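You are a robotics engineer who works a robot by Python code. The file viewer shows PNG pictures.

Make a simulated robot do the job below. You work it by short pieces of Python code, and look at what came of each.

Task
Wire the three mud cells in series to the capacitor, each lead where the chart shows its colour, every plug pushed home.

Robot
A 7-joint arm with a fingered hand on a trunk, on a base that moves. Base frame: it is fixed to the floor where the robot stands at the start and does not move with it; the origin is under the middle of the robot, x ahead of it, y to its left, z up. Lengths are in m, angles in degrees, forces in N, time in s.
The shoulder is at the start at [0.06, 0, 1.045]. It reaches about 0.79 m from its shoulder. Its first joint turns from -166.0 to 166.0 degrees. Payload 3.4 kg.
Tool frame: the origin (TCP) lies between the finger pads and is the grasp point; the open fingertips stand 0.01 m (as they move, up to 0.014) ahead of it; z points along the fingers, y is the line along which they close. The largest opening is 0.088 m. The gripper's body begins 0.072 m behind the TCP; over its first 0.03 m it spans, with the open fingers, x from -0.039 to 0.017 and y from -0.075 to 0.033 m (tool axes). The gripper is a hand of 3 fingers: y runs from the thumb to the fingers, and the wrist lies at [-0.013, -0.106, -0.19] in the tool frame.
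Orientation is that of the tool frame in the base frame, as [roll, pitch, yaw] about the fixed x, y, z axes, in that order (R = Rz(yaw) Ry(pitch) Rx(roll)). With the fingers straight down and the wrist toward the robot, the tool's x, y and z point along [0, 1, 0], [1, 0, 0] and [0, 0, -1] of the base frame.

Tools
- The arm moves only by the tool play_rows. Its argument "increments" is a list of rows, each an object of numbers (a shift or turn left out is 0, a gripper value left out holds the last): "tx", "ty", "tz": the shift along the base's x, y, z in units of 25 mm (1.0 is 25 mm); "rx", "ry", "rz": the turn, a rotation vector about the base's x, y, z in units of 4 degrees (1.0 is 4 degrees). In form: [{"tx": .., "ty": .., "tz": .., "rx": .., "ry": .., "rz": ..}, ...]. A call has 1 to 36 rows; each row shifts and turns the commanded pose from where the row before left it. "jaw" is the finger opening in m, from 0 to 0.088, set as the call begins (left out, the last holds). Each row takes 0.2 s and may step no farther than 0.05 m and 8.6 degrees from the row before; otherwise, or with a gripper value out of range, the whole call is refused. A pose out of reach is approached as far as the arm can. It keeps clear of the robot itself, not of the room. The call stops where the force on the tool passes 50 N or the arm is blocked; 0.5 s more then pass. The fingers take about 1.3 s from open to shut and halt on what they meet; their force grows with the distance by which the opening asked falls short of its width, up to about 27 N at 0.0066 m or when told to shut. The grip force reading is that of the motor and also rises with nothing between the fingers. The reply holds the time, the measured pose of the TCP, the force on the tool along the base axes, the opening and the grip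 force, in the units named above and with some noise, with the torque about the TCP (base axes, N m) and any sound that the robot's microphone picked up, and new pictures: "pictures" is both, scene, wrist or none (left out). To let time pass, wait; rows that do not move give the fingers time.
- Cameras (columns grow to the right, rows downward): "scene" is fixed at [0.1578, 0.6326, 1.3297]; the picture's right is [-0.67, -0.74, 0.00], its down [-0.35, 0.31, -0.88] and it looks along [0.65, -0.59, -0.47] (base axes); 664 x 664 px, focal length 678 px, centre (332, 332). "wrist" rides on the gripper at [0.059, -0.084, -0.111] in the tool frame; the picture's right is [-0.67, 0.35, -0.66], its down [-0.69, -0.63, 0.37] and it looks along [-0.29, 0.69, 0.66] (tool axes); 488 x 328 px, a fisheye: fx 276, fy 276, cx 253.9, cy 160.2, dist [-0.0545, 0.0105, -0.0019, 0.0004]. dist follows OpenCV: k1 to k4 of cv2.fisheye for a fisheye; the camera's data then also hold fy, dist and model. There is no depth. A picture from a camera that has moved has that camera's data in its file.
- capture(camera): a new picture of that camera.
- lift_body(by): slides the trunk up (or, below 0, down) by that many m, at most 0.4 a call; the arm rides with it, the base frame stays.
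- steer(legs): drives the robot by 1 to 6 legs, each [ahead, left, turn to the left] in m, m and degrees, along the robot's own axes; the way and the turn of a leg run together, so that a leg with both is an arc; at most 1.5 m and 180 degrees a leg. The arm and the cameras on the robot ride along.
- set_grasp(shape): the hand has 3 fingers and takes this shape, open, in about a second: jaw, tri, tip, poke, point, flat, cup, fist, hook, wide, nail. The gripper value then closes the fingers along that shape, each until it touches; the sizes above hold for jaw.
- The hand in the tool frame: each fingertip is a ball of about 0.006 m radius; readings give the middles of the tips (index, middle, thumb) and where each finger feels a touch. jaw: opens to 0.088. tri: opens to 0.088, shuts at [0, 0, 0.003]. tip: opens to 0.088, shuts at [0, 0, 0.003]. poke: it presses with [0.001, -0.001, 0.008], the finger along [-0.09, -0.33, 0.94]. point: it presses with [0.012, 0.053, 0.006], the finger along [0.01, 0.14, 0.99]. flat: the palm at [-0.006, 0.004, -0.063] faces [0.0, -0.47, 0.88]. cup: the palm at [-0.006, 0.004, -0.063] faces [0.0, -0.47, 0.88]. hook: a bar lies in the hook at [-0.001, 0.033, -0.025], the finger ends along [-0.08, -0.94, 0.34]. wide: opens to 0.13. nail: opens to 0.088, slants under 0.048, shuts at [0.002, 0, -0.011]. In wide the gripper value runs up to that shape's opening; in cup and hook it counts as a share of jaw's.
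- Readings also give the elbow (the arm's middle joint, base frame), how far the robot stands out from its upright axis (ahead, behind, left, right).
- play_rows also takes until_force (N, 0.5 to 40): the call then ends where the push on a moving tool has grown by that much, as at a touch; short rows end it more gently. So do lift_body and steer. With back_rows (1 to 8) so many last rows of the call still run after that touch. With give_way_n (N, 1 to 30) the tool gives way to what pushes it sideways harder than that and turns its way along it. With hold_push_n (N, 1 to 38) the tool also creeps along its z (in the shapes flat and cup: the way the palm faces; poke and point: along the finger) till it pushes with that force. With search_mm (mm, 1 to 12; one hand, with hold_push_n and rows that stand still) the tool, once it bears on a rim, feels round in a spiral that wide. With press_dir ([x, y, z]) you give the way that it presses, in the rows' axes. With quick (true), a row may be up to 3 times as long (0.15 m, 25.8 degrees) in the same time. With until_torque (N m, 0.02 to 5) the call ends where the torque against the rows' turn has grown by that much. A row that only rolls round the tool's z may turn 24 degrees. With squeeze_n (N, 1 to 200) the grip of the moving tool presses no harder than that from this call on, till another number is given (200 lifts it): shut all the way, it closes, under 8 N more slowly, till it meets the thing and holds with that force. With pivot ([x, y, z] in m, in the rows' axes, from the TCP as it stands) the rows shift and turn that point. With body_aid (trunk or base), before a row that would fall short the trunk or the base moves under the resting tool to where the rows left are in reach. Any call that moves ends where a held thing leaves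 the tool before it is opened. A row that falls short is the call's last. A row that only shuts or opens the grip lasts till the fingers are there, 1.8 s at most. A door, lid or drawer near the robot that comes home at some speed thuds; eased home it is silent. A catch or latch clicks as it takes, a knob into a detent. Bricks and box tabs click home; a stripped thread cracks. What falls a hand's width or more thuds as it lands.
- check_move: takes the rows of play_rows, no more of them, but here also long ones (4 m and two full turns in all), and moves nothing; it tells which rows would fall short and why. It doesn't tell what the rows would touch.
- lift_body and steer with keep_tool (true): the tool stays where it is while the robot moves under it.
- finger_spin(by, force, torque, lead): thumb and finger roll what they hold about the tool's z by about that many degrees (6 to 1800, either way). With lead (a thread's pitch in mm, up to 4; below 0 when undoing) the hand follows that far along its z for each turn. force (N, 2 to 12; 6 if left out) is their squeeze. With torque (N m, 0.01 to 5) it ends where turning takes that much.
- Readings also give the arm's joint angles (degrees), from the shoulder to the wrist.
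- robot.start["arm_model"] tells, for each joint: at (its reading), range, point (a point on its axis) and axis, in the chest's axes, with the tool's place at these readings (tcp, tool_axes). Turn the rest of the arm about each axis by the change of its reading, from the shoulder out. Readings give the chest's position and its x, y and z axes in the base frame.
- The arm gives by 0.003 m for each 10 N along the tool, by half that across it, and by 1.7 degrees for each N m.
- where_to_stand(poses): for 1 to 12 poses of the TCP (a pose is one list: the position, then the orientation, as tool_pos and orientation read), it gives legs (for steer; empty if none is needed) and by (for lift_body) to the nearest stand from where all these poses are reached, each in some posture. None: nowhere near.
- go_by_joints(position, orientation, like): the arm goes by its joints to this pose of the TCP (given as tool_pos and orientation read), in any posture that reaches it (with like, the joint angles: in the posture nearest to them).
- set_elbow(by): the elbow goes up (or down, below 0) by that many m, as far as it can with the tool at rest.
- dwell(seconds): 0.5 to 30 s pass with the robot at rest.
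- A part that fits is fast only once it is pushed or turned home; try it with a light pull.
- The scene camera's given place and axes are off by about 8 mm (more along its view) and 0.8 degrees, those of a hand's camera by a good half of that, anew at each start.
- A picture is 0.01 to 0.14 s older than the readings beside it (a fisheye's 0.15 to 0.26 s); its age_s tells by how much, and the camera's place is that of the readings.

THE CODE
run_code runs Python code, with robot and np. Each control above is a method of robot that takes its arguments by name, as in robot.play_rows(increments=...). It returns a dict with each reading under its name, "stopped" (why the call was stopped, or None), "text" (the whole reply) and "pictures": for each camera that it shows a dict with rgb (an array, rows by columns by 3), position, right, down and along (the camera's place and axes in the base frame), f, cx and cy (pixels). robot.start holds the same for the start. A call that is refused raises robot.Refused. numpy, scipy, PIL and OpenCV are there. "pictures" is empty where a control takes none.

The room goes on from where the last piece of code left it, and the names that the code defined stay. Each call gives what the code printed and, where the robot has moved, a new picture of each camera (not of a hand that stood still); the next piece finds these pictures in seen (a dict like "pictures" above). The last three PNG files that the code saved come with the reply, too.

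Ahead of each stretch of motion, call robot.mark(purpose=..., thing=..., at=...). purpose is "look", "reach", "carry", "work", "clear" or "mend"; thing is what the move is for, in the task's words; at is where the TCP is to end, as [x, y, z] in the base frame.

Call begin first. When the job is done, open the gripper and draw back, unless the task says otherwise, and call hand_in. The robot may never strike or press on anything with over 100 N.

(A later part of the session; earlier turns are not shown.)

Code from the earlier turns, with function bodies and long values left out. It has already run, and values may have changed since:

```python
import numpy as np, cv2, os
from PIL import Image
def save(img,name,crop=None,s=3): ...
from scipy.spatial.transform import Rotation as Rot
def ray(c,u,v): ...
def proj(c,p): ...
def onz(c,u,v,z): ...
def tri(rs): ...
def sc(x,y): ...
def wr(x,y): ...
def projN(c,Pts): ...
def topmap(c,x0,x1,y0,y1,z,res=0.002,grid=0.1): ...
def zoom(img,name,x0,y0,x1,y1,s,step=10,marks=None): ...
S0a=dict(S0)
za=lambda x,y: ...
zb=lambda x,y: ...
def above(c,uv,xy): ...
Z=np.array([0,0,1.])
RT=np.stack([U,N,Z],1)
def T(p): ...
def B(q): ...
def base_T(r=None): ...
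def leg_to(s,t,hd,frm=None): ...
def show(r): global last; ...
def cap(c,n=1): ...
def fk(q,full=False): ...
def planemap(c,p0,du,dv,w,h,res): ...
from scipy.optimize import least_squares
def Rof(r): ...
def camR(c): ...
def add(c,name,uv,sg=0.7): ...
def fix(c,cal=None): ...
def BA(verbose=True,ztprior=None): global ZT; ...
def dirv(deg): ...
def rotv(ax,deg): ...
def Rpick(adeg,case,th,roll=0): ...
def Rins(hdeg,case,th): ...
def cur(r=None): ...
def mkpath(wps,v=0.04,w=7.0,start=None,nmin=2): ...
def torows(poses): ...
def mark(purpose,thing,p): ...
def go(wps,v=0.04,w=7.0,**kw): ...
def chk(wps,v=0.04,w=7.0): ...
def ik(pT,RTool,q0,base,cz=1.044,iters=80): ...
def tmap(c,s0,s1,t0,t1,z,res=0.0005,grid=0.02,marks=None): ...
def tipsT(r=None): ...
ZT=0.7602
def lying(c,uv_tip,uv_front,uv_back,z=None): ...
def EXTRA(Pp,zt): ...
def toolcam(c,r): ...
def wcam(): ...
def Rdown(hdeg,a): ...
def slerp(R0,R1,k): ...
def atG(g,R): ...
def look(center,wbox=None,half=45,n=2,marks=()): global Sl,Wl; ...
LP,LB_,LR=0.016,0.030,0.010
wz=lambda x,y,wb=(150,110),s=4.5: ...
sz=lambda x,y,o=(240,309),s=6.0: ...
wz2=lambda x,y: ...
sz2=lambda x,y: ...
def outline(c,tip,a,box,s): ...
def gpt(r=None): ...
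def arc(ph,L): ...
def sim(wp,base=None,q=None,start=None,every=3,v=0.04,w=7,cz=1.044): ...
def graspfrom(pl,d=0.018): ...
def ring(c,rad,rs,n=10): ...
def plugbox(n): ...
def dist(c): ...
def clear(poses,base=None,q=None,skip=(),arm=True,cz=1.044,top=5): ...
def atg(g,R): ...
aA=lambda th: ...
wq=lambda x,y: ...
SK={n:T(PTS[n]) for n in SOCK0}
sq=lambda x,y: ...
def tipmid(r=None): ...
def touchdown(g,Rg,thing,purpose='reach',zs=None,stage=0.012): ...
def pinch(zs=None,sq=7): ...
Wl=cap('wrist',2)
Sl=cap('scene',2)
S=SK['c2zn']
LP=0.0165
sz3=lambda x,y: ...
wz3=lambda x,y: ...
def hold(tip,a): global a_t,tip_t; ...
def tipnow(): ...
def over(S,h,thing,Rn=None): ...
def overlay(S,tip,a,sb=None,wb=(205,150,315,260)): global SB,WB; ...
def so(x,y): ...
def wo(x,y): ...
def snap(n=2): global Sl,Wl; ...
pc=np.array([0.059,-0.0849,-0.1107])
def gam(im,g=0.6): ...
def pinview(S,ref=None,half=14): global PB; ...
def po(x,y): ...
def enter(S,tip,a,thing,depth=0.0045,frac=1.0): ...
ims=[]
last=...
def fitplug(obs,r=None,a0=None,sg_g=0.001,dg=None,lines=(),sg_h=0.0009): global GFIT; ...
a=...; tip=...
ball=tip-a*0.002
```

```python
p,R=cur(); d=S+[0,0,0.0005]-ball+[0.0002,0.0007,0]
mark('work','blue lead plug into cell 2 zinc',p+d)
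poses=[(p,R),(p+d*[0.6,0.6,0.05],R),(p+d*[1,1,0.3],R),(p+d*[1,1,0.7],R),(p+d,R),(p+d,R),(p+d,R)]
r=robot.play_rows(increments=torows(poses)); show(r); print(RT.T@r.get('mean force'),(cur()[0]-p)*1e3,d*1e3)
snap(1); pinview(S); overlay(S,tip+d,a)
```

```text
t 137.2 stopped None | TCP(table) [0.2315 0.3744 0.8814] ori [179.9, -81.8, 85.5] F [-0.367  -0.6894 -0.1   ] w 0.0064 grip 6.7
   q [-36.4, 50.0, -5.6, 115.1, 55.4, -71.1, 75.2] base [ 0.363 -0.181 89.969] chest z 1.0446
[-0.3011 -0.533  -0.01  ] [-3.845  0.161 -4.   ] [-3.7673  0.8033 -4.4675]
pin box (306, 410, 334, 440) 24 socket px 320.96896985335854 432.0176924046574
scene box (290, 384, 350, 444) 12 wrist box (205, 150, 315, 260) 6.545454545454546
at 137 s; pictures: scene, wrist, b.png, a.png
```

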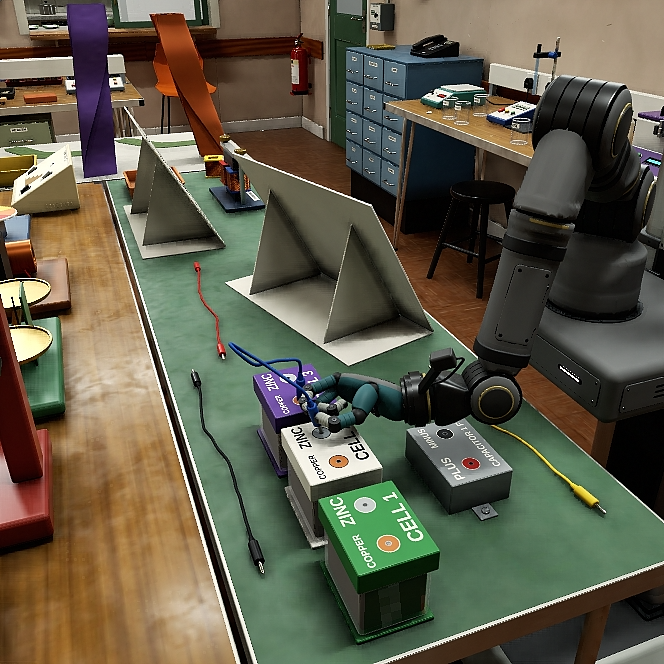

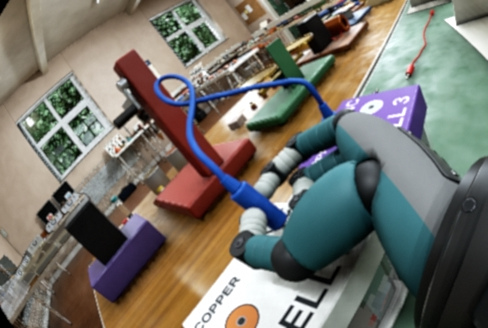

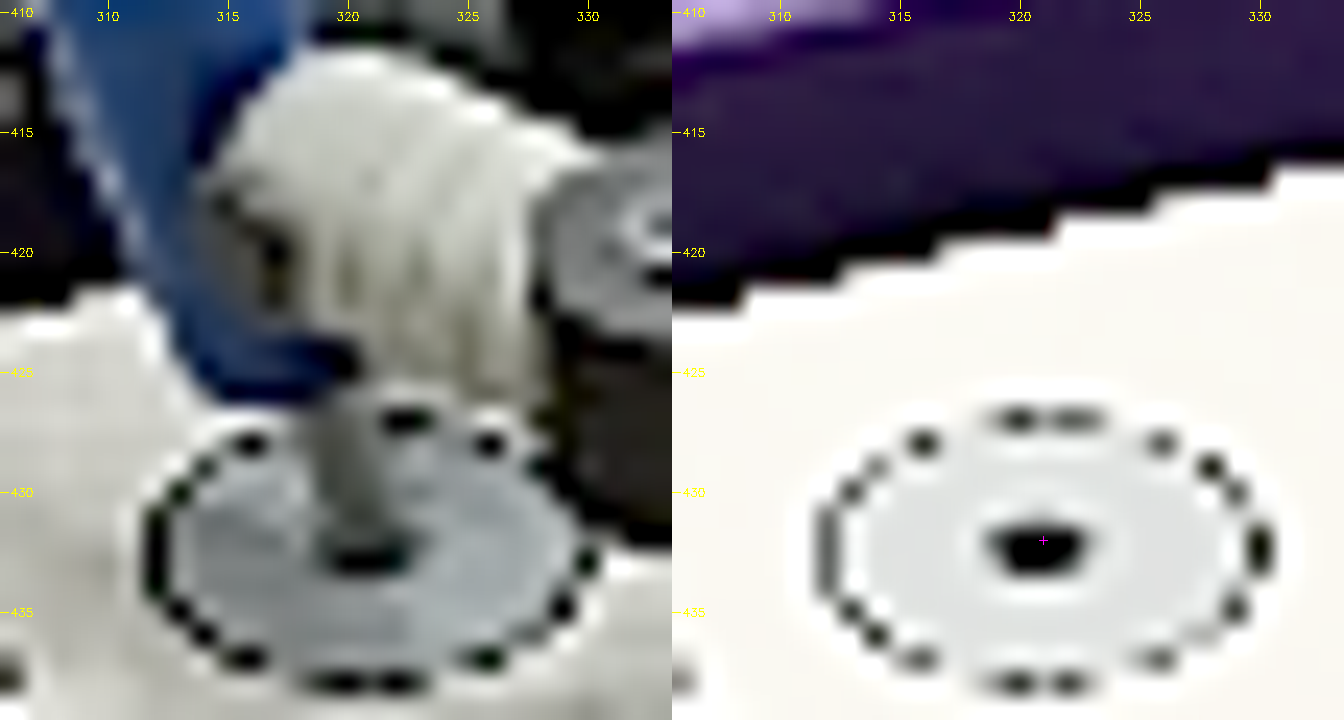

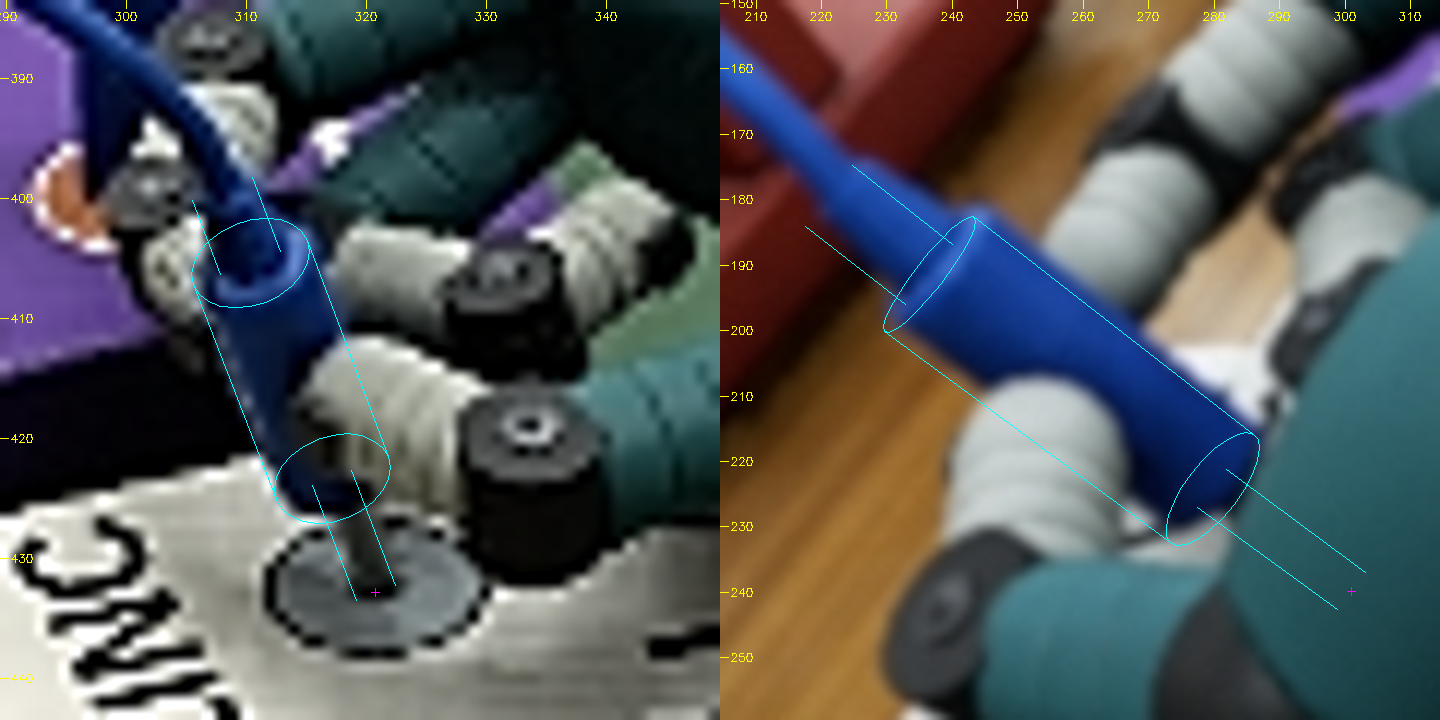

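```python
def upright(S,a,L,thing,depth=0.004,ball0=0.0005,Rn=None):
    p,R=cur(); gt=tipmid(); Rn=R if Rn is None else Rn
    ph0=np.degrees(np.arccos(-a[2])); hz=-a*[1,1,0]; hz/=max(np.linalg.norm(hz),1e-6)
    def arc(ph,l): return l*(hz*np.sin(np.radians(ph))+Z*np.cos(np.radians(ph)))
    g=p+R@gt; base=g-arc(ph0,L)-[0,0,0]
    poses=[(p,R)]
    for k,dl,kr in [(0.05,0.3,0),(0.3,0.55,0),(0.6,0.75,0.2),(0.85,0.9,0.6),(1,1,1)]:
        Rk=slerp(R,Rn,kr); poses.append((base+arc(ph0*(1-k),L-dl*(depth+ball0))-Rk@gt,Rk))
    poses+=[poses[-1]]*2
    mark('work',thing,poses[-1][0])
    r=robot.play_rows(increments=torows(poses)); show(r); print('  mean F',RT.T@r.get('mean force'),'g-S',((gpt()-S)*1e3).round(1),r['fingertips'],r.get('touch'))
    return r
r=upright(S,a,0.030,'blue lead plug into cell 2 zinc',Rn=Rdown(108,aA(14)))
snap(1)
def both(): Image.fromarray(np.hstack([zoom(gam(Sl['rgb']),None,*SB,720//(SB[3]-SB[1]),10)[:720],zoom(gam(Wl['rgb']),None,*WB,720/(WB[3]-WB[1]),10)[:720]])).save('a.png')
both()
```

```text
t 138.9 stopped None | TCP(table) [0.2338 0.3661 0.8769] ori [178.6, -76.1, 87.4] F [-0.0171 -0.2229  2.2   ] w 0.006 grip 6.5
   q [-36.2, 46.5, -5.2, 118.3, 56.1, -67.1, 70.7] base [ 0.363 -0.181 89.969] chest z 1.0446
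  mean F [-0.3194  0.5718  2.63  ] g-S [-1.7  1.6 28.3] [[0.0042, 0.0087, -0.0097], [-0.0073, -0.0028, -0.0498], [0.0029, -0.013, -0.0124]] [[0.0041, 0.0041, -0.0104], None, [0.0023, -0.0079, -0.0109]]
at 139 s; pictures: scene, wrist, a.png
```

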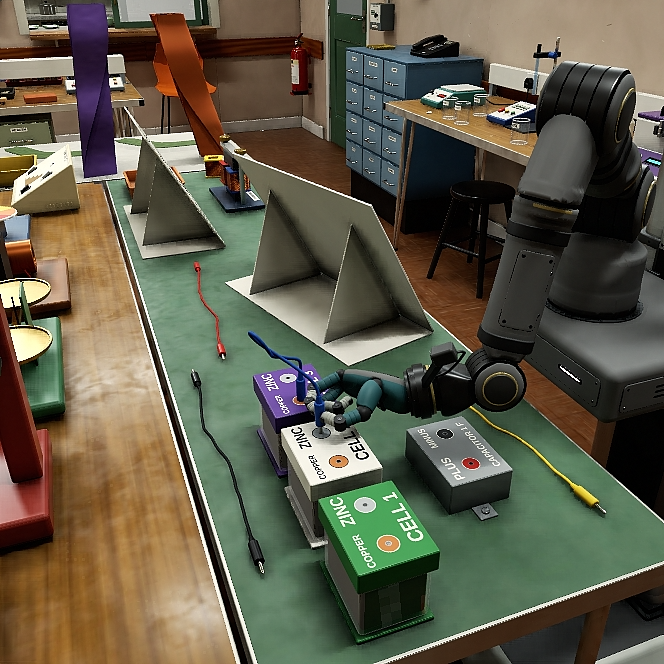

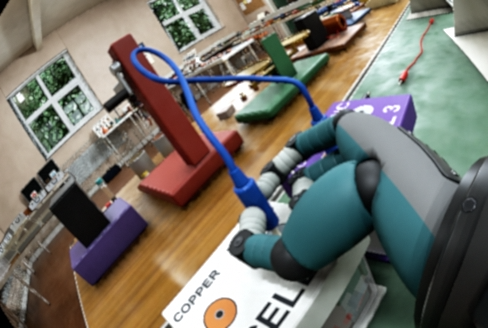

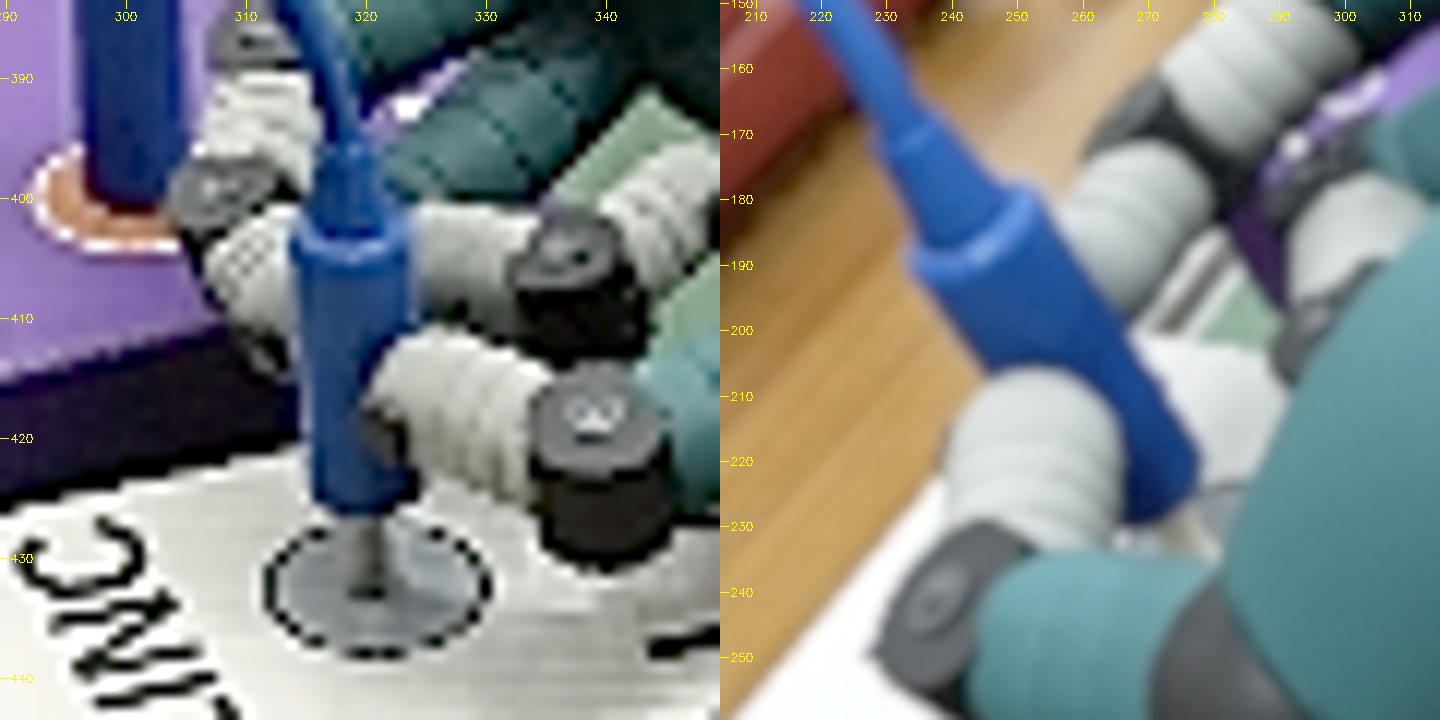

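```python
def push(S,Rn,dgrasp,thing,lat=(0,0),extra=0.006,force=10):
    p,R=cur(); gt=tipmid(); g=p+R@gt; h0=g[2]-S[2]; hf=dgrasp
    gl=g+np.array([lat[0],lat[1],0]); poses=[(p,R)]
    n=max(3,int(np.ceil(np.degrees(Rot.from_matrix(Rn@R.T).magnitude())/5)))
    for i in range(1,n+1):
        k=i/n; Rk=slerp(R,Rn,k); gk=g+(gl-g)*min(1,2*k); gk[2]=S[2]+h0+(hf+0.004-h0)*k; poses.append((gk-Rk@gt,Rk))
    for h in np.arange(hf+0.002,hf-extra-1e-6,-0.002): gk=gl.copy(); gk[2]=S[2]+h; poses.append((gk-Rn@gt,Rn))
    mark('work',thing,np.array([gl[0],gl[1],S[2]+hf])-Rn@gt)
    r=robot.play_rows(increments=torows(poses),until_force=force); show(r)
    print('  g-S',((gpt()-S)*1e3).round(1),r['fingertips'],r.get('touch'),[l for l in r['text'].split('\n') if l.startswith('heard')])
    return r
Rn=Rdown(108,aA(33)); clear([(S+[0,0,0.0155]-Rn@tipmid(),Rn)])
r=push(S,Rn,0.0155,'blue lead plug into cell 2 zinc',lat=(0.001,-0.0014))
snap(1); both()
```

```text
clear: [(('fing', 'c3'), 1, 0), (('fing', 'c2'), 4, 0), (('thumb', 'c2'), 5, 0), (('fing', 'p_c3cu'), 9, 0), (('palm', 'c3'), 17, 0)] ik err 0.0001 q [-35.  39.  -4. 119.  68. -51.  46.]
t 141.0 stopped None | TCP(table) [0.2349 0.3616 0.8578] ori [-179.8, -56.9, 85.6] F [-2.7339  3.5293  7.2   ] w 0.0053 grip 6.6
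   q [-34.1, 39.4, -3.8, 117.7, 67.9, -50.7, 46.2] base [ 0.363 -0.181 89.969] chest z 1.0446
  g-S [-2.1 -1.4 11.9] [[0.0031, 0.0067, -0.0107], [-0.0073, -0.0028, -0.0498], [0.0029, -0.013, -0.0124]] [[0.0021, 0.0044, -0.0089], None, [0.0031, -0.0081, -0.0107]] []
at 141 s; pictures: scene, wrist, a.png
```

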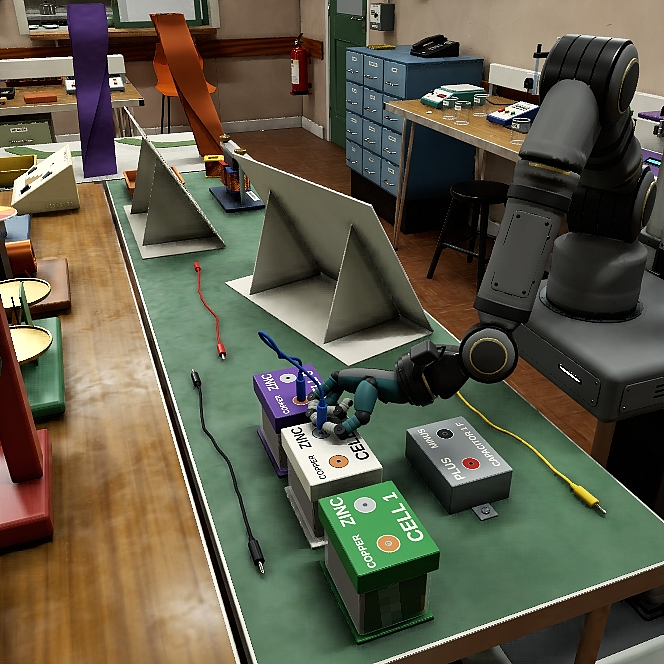

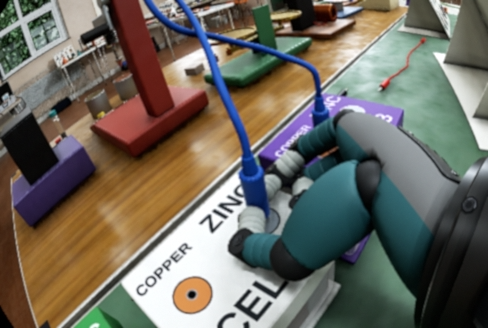

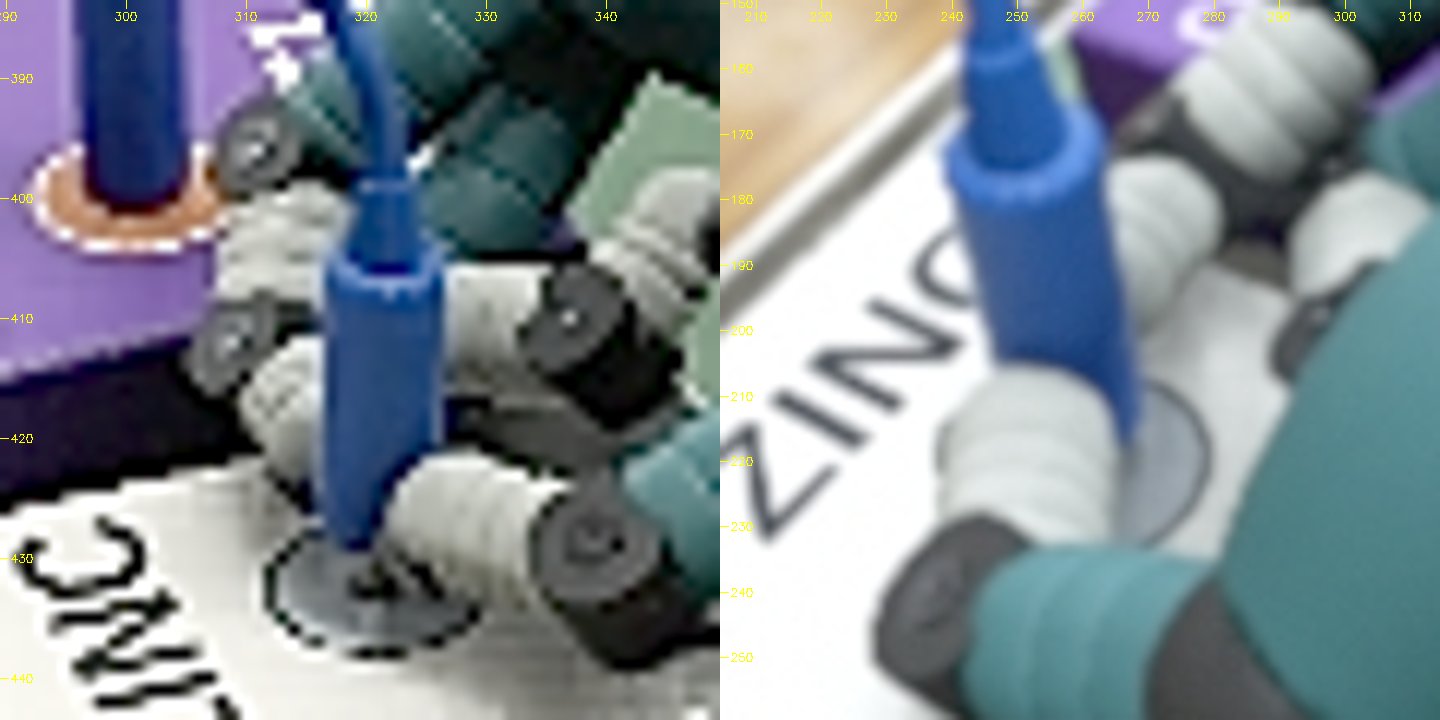

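```python
p,R=cur(); tgt=p+dirv(115)*0.002+[0,0,0.016]
mark('mend','blue lead plug, new grip',tgt)
r=robot.play_rows(increments=torows([(p,R),(p+dirv(115)*0.001+[0,0,0.002],R)])+[{},{}],jaw=0.017); show(r)
r=robot.play_rows(increments=torows([(p+dirv(115)*0.001+[0,0,0.002],R),(p+dirv(115)*0.0015+[0,0,0.007],R),(p+dirv(115)*0.002+[0,0,0.014],R),(tgt+[0,0,0.002],R)])); show(r); print('g-S',((gpt()-S)*1e3).round(1),r['fingertips'],r.get('touch'))
snap(2); both()
```

```text
t 142.2 stopped None | TCP(table) [0.2355 0.3626 0.8575] ori [-179.8, -56.9, 85.6] F [-0.3704 -0.1509 -0.1   ] w 0.0161 grip 0.0
   q [-34.1, 39.5, -3.9, 117.7, 67.9, -50.7, 46.3] base [ 0.363 -0.181 89.969] chest z 1.0445
t 143.2 stopped None | TCP(table) [0.2367 0.3627 0.8735] ori [-179.6, -56.9, 85.5] F [-0.2572 -0.4288  1.1   ] w 0.0182 grip 0.1
   q [-33.9, 36.6, -3.9, 118.5, 69.1, -49.9, 43.9] base [ 0.363 -0.181 89.969] chest z 1.0446
g-S [ 3.   0.5 26.4] [[0.0023, 0.0158, -0.0112], [-0.0086, -0.0029, -0.0401], [0.0015, -0.0152, -0.0109]] None
at 143 s; pictures: scene, wrist, a.png
```

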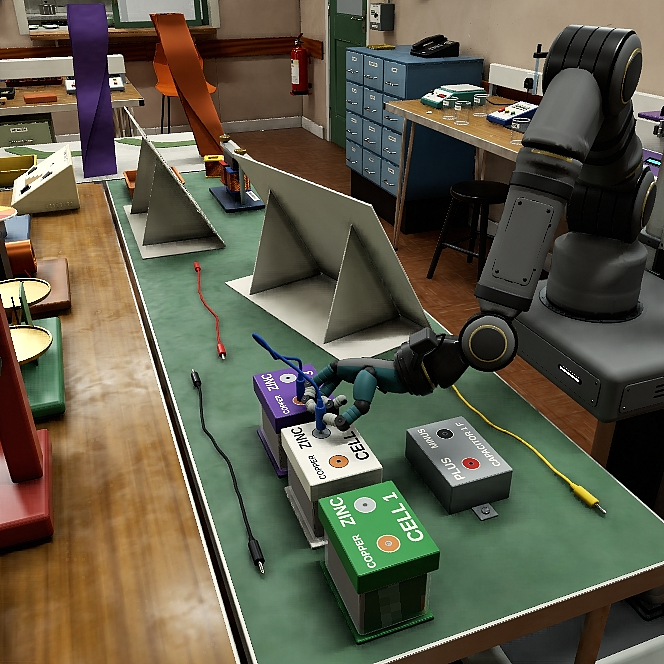

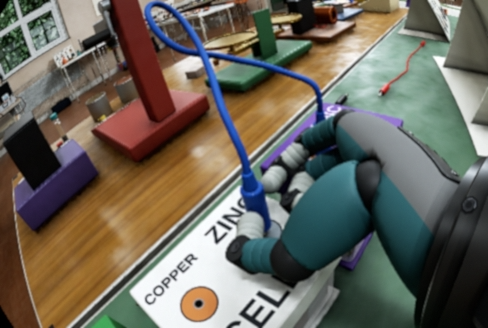

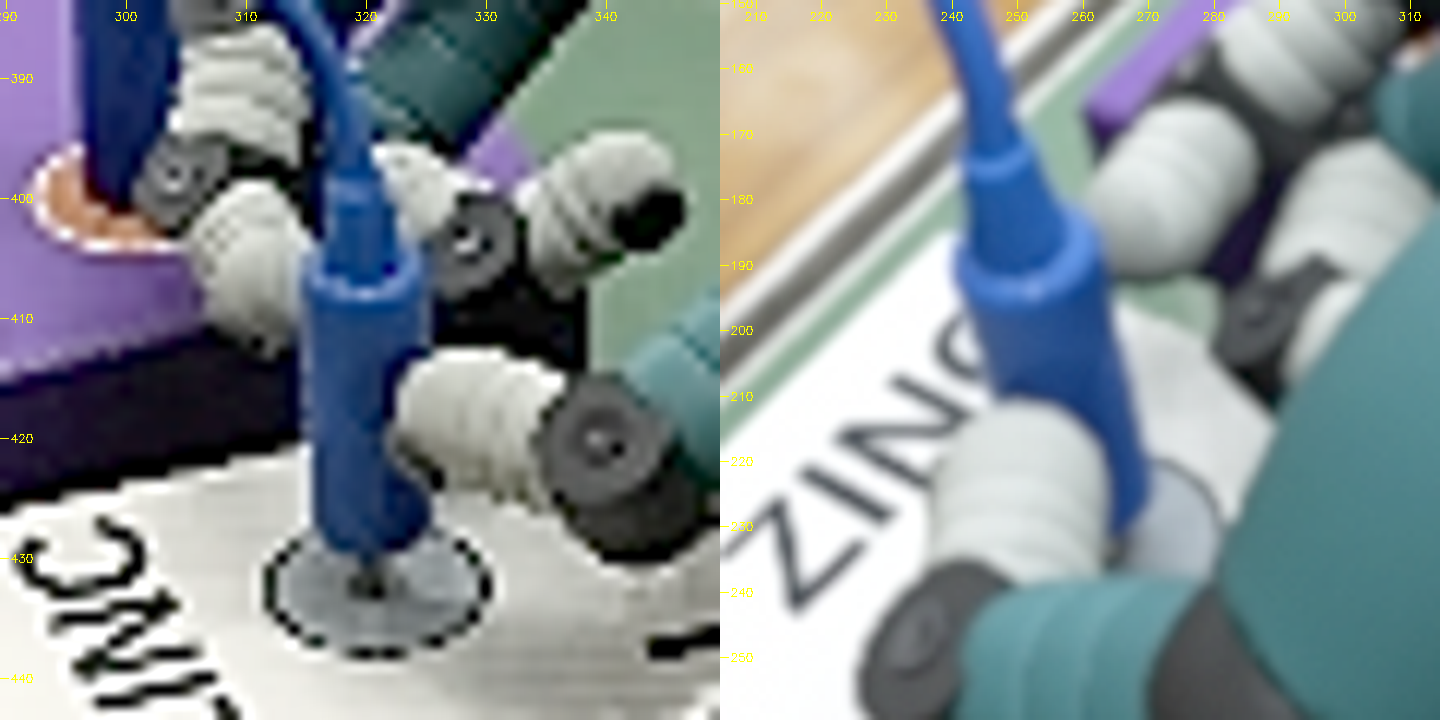

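```python
bk=T(above(fix(Sl),so(362,268),B(S+[0,0.0008,0]))); print('back by scene',(bk-S)*1e3)
p,R=cur(); o,d=ray(wcam(),*wo(1026,248)); ow=p+R@o; dw=R@d
bw=ow+dw*(bk[2]-ow[2])/dw[2]; print('back by wrist',(bw-S)*1e3,'minus tips mid',(bw-gpt())*1e3,'along y,h',(bw-gpt())@dirv(18)*1e3,(bw-gpt())@dirv(108)*1e3)
print('copper ring check',(T(onz(fix(Wl),199.5,303.7,SK['c2cu'][2]))-SK['c2cu'])*1e3)
o,d=ray(wcam(),199.5,303.7); ow=p+R@o; dw=R@d; print((ow+dw*(SK['c2cu'][2]-ow[2])/dw[2]-SK['c2cu'])*1e3)
ft=np.array(last['fingertips'])
Image.fromarray(np.hstack([zoom(gam(Sl['rgb']),None,*SB,12,10,[proj(fix(Sl),B(x)) for x in tipsT()]),zoom(gam(Wl['rgb']),None,170,150,340,320,720/170,10,[proj(wcam(),x) for x in ft]+[(199.5,303.7)])[:720]])).save('a.png')
```

```text
back by scene [ 0.0827  1.0384 36.793 ]
back by wrist [ 3.3363  4.9356 36.793 ] minus tips mid [ 0.3017  4.3979 10.3592] along y,h 1.6459120459642378 4.089389031073376
copper ring check [1.0392 2.4991 0.    ]
[0.7475 2.8304 0.    ]
at 143 s; pictures: a.png
```

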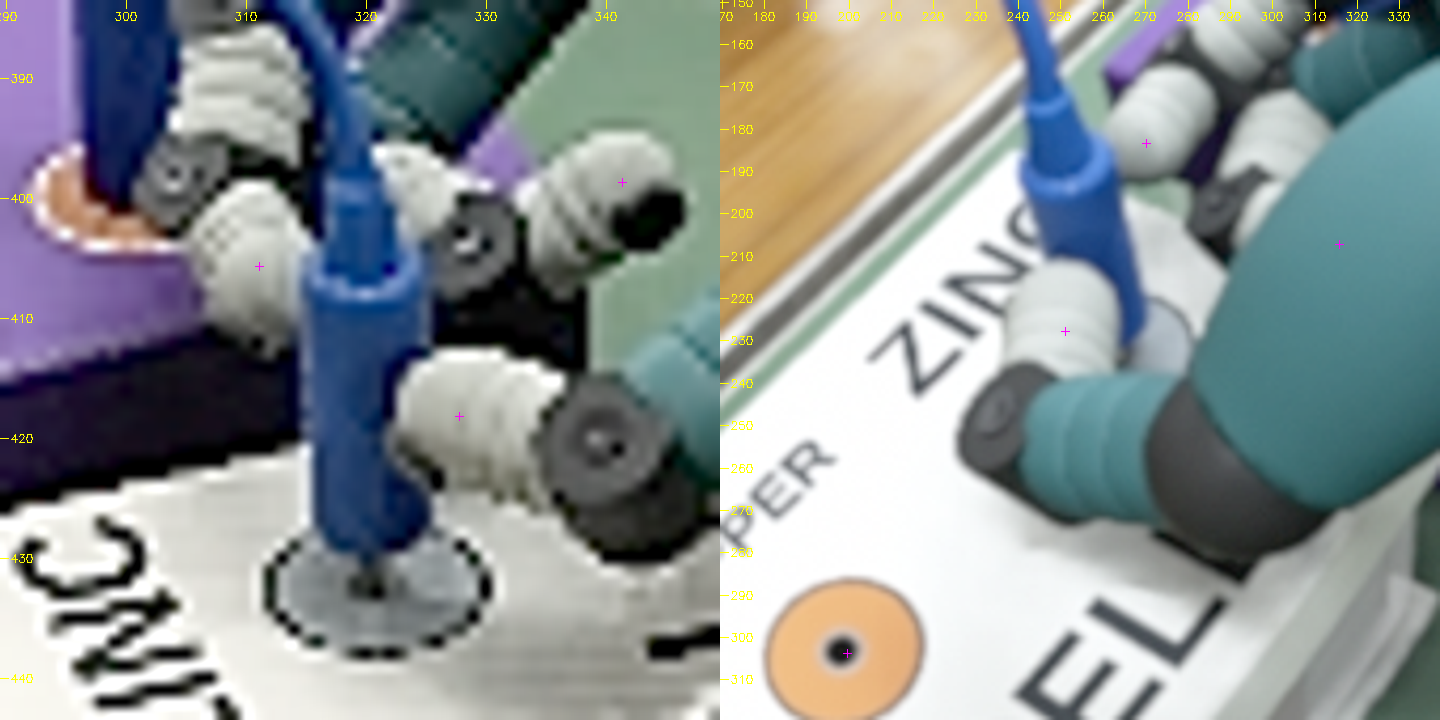

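```python
p,R=cur(); d=np.array([-0.0027,0.0007,0])
mark('work','blue lead plug into cell 2 zinc',p+d-[0,0,0.007])
r=robot.play_rows(increments=torows([(p,R),(p+d*0.6,R),(p+d,R)])+[{}]*3,jaw=0.0,squeeze_n=20); show(r); print(RT.T@r.get('mean force'),r['fingertips'],r.get('touch'))
r=robot.play_rows(increments=[{'tz':-0.08}]*6,until_force=13); show(r); print('g-S',((gpt()-S)*1e3).round(1),r['fingertips'],r.get('touch'),[l for l in r['text'].split('\n') if l.startswith('heard')])
snap(1); both()
```

```text
t 144.6 stopped None | TCP(table) [0.2327 0.3642 0.874 ] ori [-179.8, -57.0, 85.6] F [1.1868 0.2676 0.6   ] w 0.0071 grip 19.9
   q [-34.1, 36.8, -3.8, 117.9, 69.8, -50.1, 43.2] base [ 0.363 -0.181 89.969] chest z 1.0446
[ 0.7481  0.0457 -0.01  ] [[0.0031, 0.0092, -0.0104], [-0.0066, -0.0026, -0.0451], [0.0021, -0.0129, -0.0118]] [[-0.0007, 0.0041, -0.007], None, [0.0002, -0.007, -0.0079]]
t 146.3 stopped None | TCP(table) [0.2335 0.3651 0.8652] ori [-180.0, -57.2, 85.7] F [0.6654 0.4871 7.9   ] w 0.0077 grip 20.0
   q [-34.1, 38.8, -3.7, 117.1, 68.8, -50.6, 44.8] base [ 0.363 -0.181 89.969] chest z 1.0454
g-S [-2.1  2.2 19.5] [[0.003, 0.0077, -0.0109], [-0.0067, -0.0019, -0.0486], [0.0031, -0.0112, -0.0128]] [[0.001, 0.004, -0.009], None, [0.0025, -0.0071, -0.011]] ['heard: snap']
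at 146 s; pictures: scene, wrist, a.png
```

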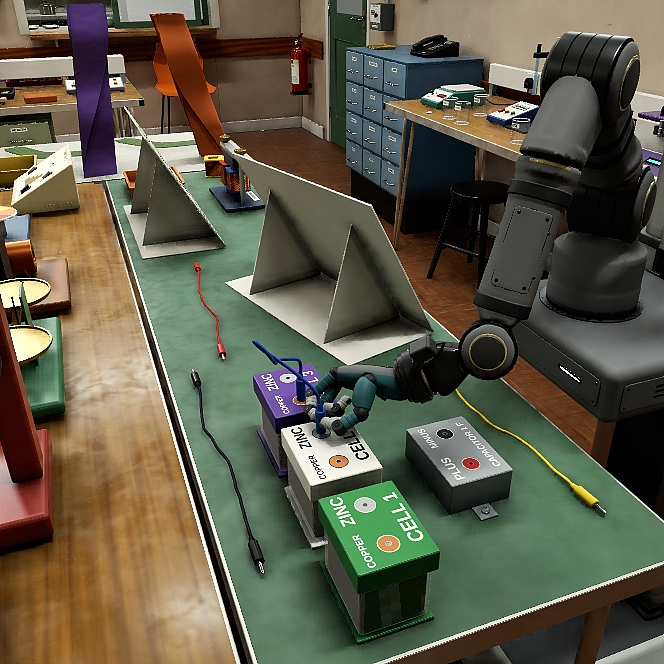

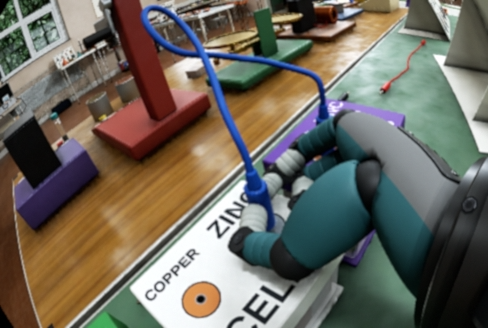

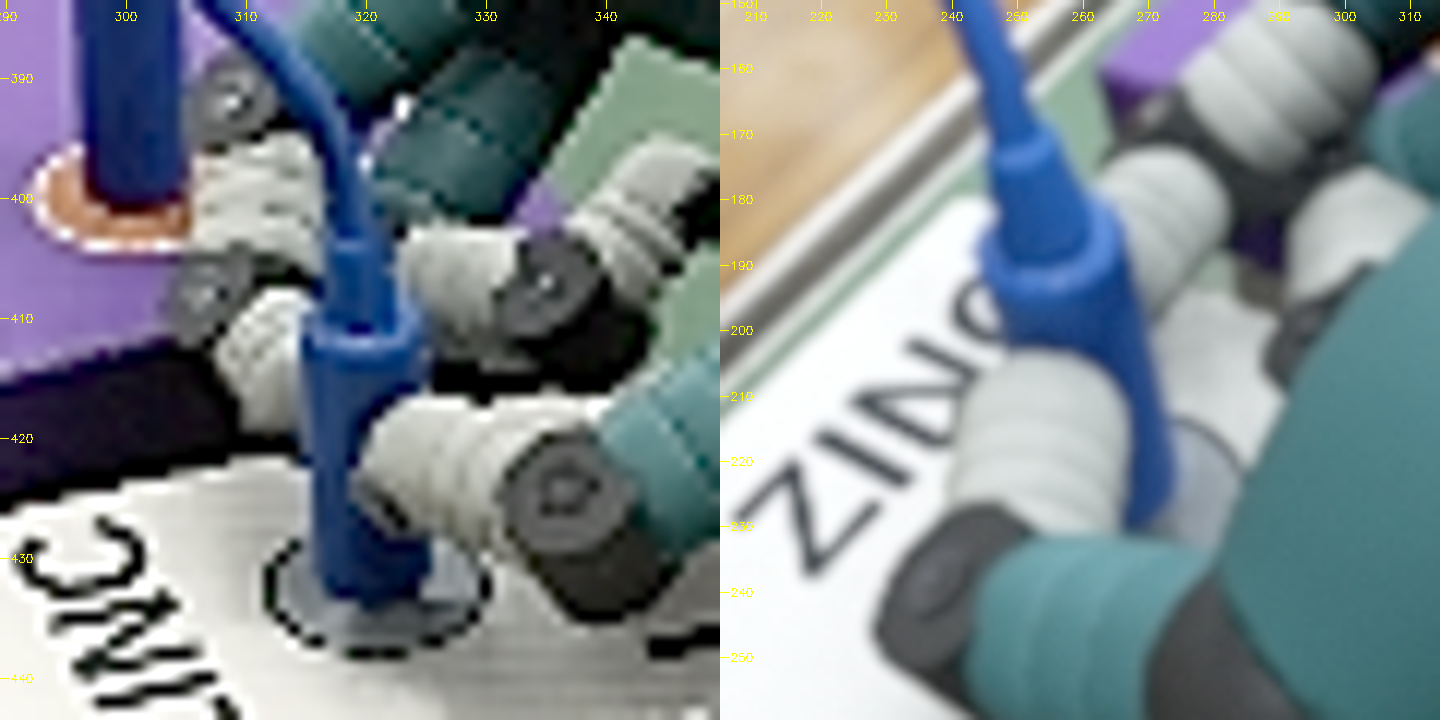

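```python
def pull(thing,f0=None):
    p,R=cur(); f0=(RT.T@np.array(last['wrist_force']))[2] if f0 is None else f0
    up=(f0+2.0)/1600; mark('work',thing+', light pull',p+[0,0,0.002])
    r=robot.play_rows(increments=[{'tz':up/0.025/3}]*3+[{}]*3); show(r); print('  pull mean F',RT.T@r.get('mean force'),[l for l in r['text'].split('\n') if l.startswith('heard')]); return r
print('height',(T(above(fix(Sl),so(360,322),B(S)))-S)*1e3)
r=pull('blue lead plug'); snap(1); both()
```

```text
height [ 0.4202  1.2128 30.447 ]
t 148.2 stopped None | TCP(table) [0.2327 0.3637 0.8669] ori [-179.4, -56.9, 85.4] F [-1.0085  0.8849  0.5   ] w 0.0063 grip 20.5
   q [-34.1, 37.9, -3.7, 117.7, 69.1, -50.3, 44.4] base [ 0.363 -0.181 89.969] chest z 1.0449
  pull mean F [0.4301 0.9851 0.09  ] []
at 148 s; pictures: scene, wrist, a.png
```

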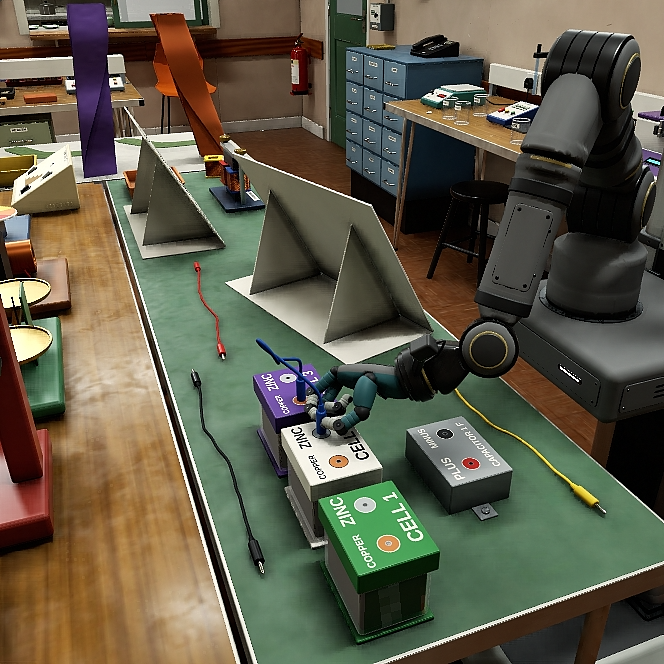

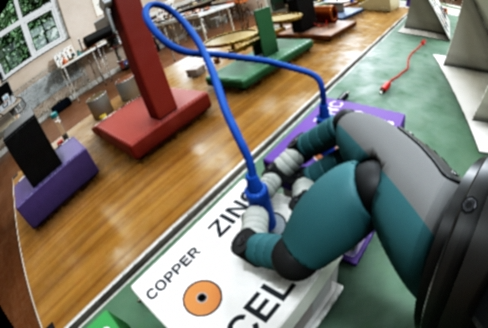

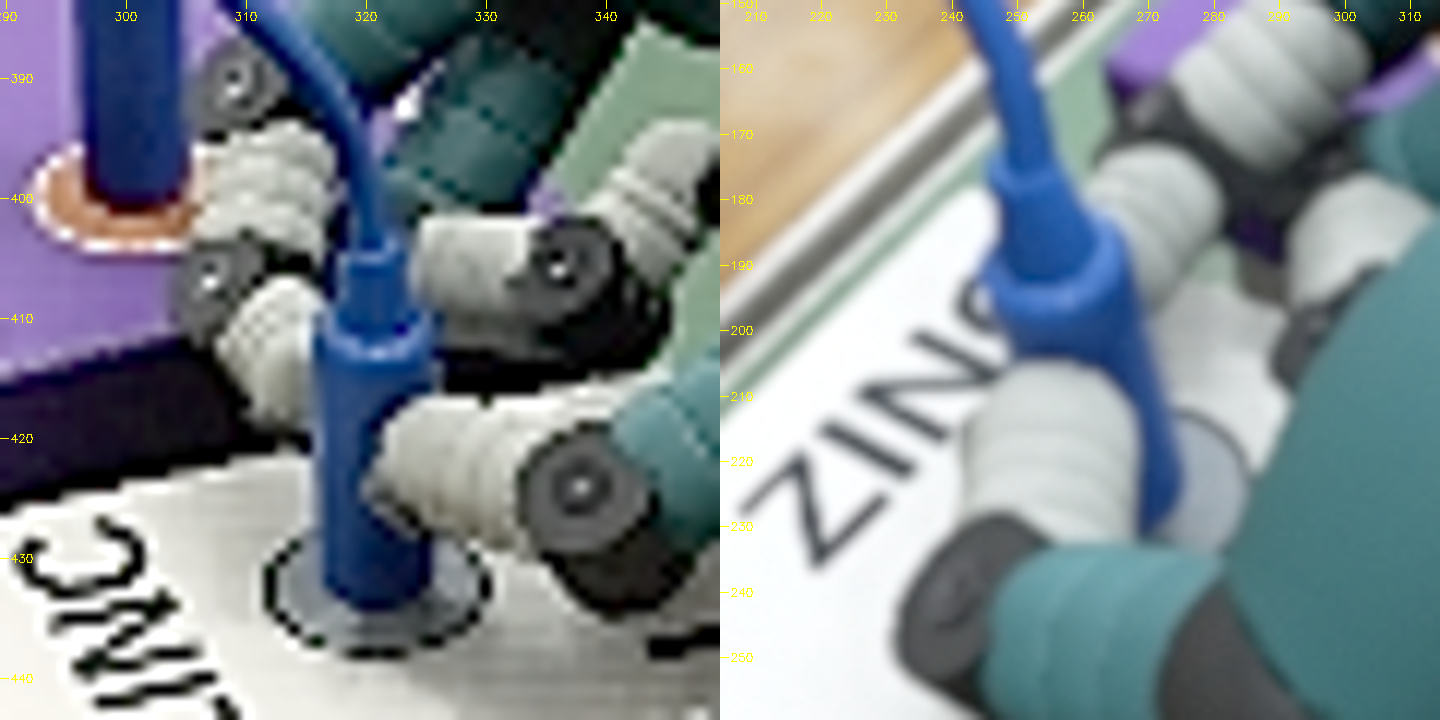

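```python
r=robot.play_rows(increments=[{'tz':0.04}]*2+[{}]*3); show(r); print('  pull mean F',RT.T@r.get('mean force'),[l for l in r['text'].split('\n') if l.startswith('heard')])
snap(1); both()
Image.fromarray(tmap(S0a,0.04,0.5,0.0,0.16,ZT+0.006,0.0004,0.02)).save('b.png')
```

```text
t 149.3 stopped None | TCP(table) [0.2312 0.3632 0.8682] ori [-179.3, -57.0, 85.3] F [-1.5537 -0.957  -2.8   ] w 0.0057 grip 20.0
   q [-34.0, 37.6, -3.7, 117.6, 69.3, -50.2, 44.0] base [ 0.363 -0.181 89.969] chest z 1.0449
  pull mean F [-1.0536 -1.0448 -1.89  ] []
at 149 s; pictures: scene, wrist, a.png, b.png
```

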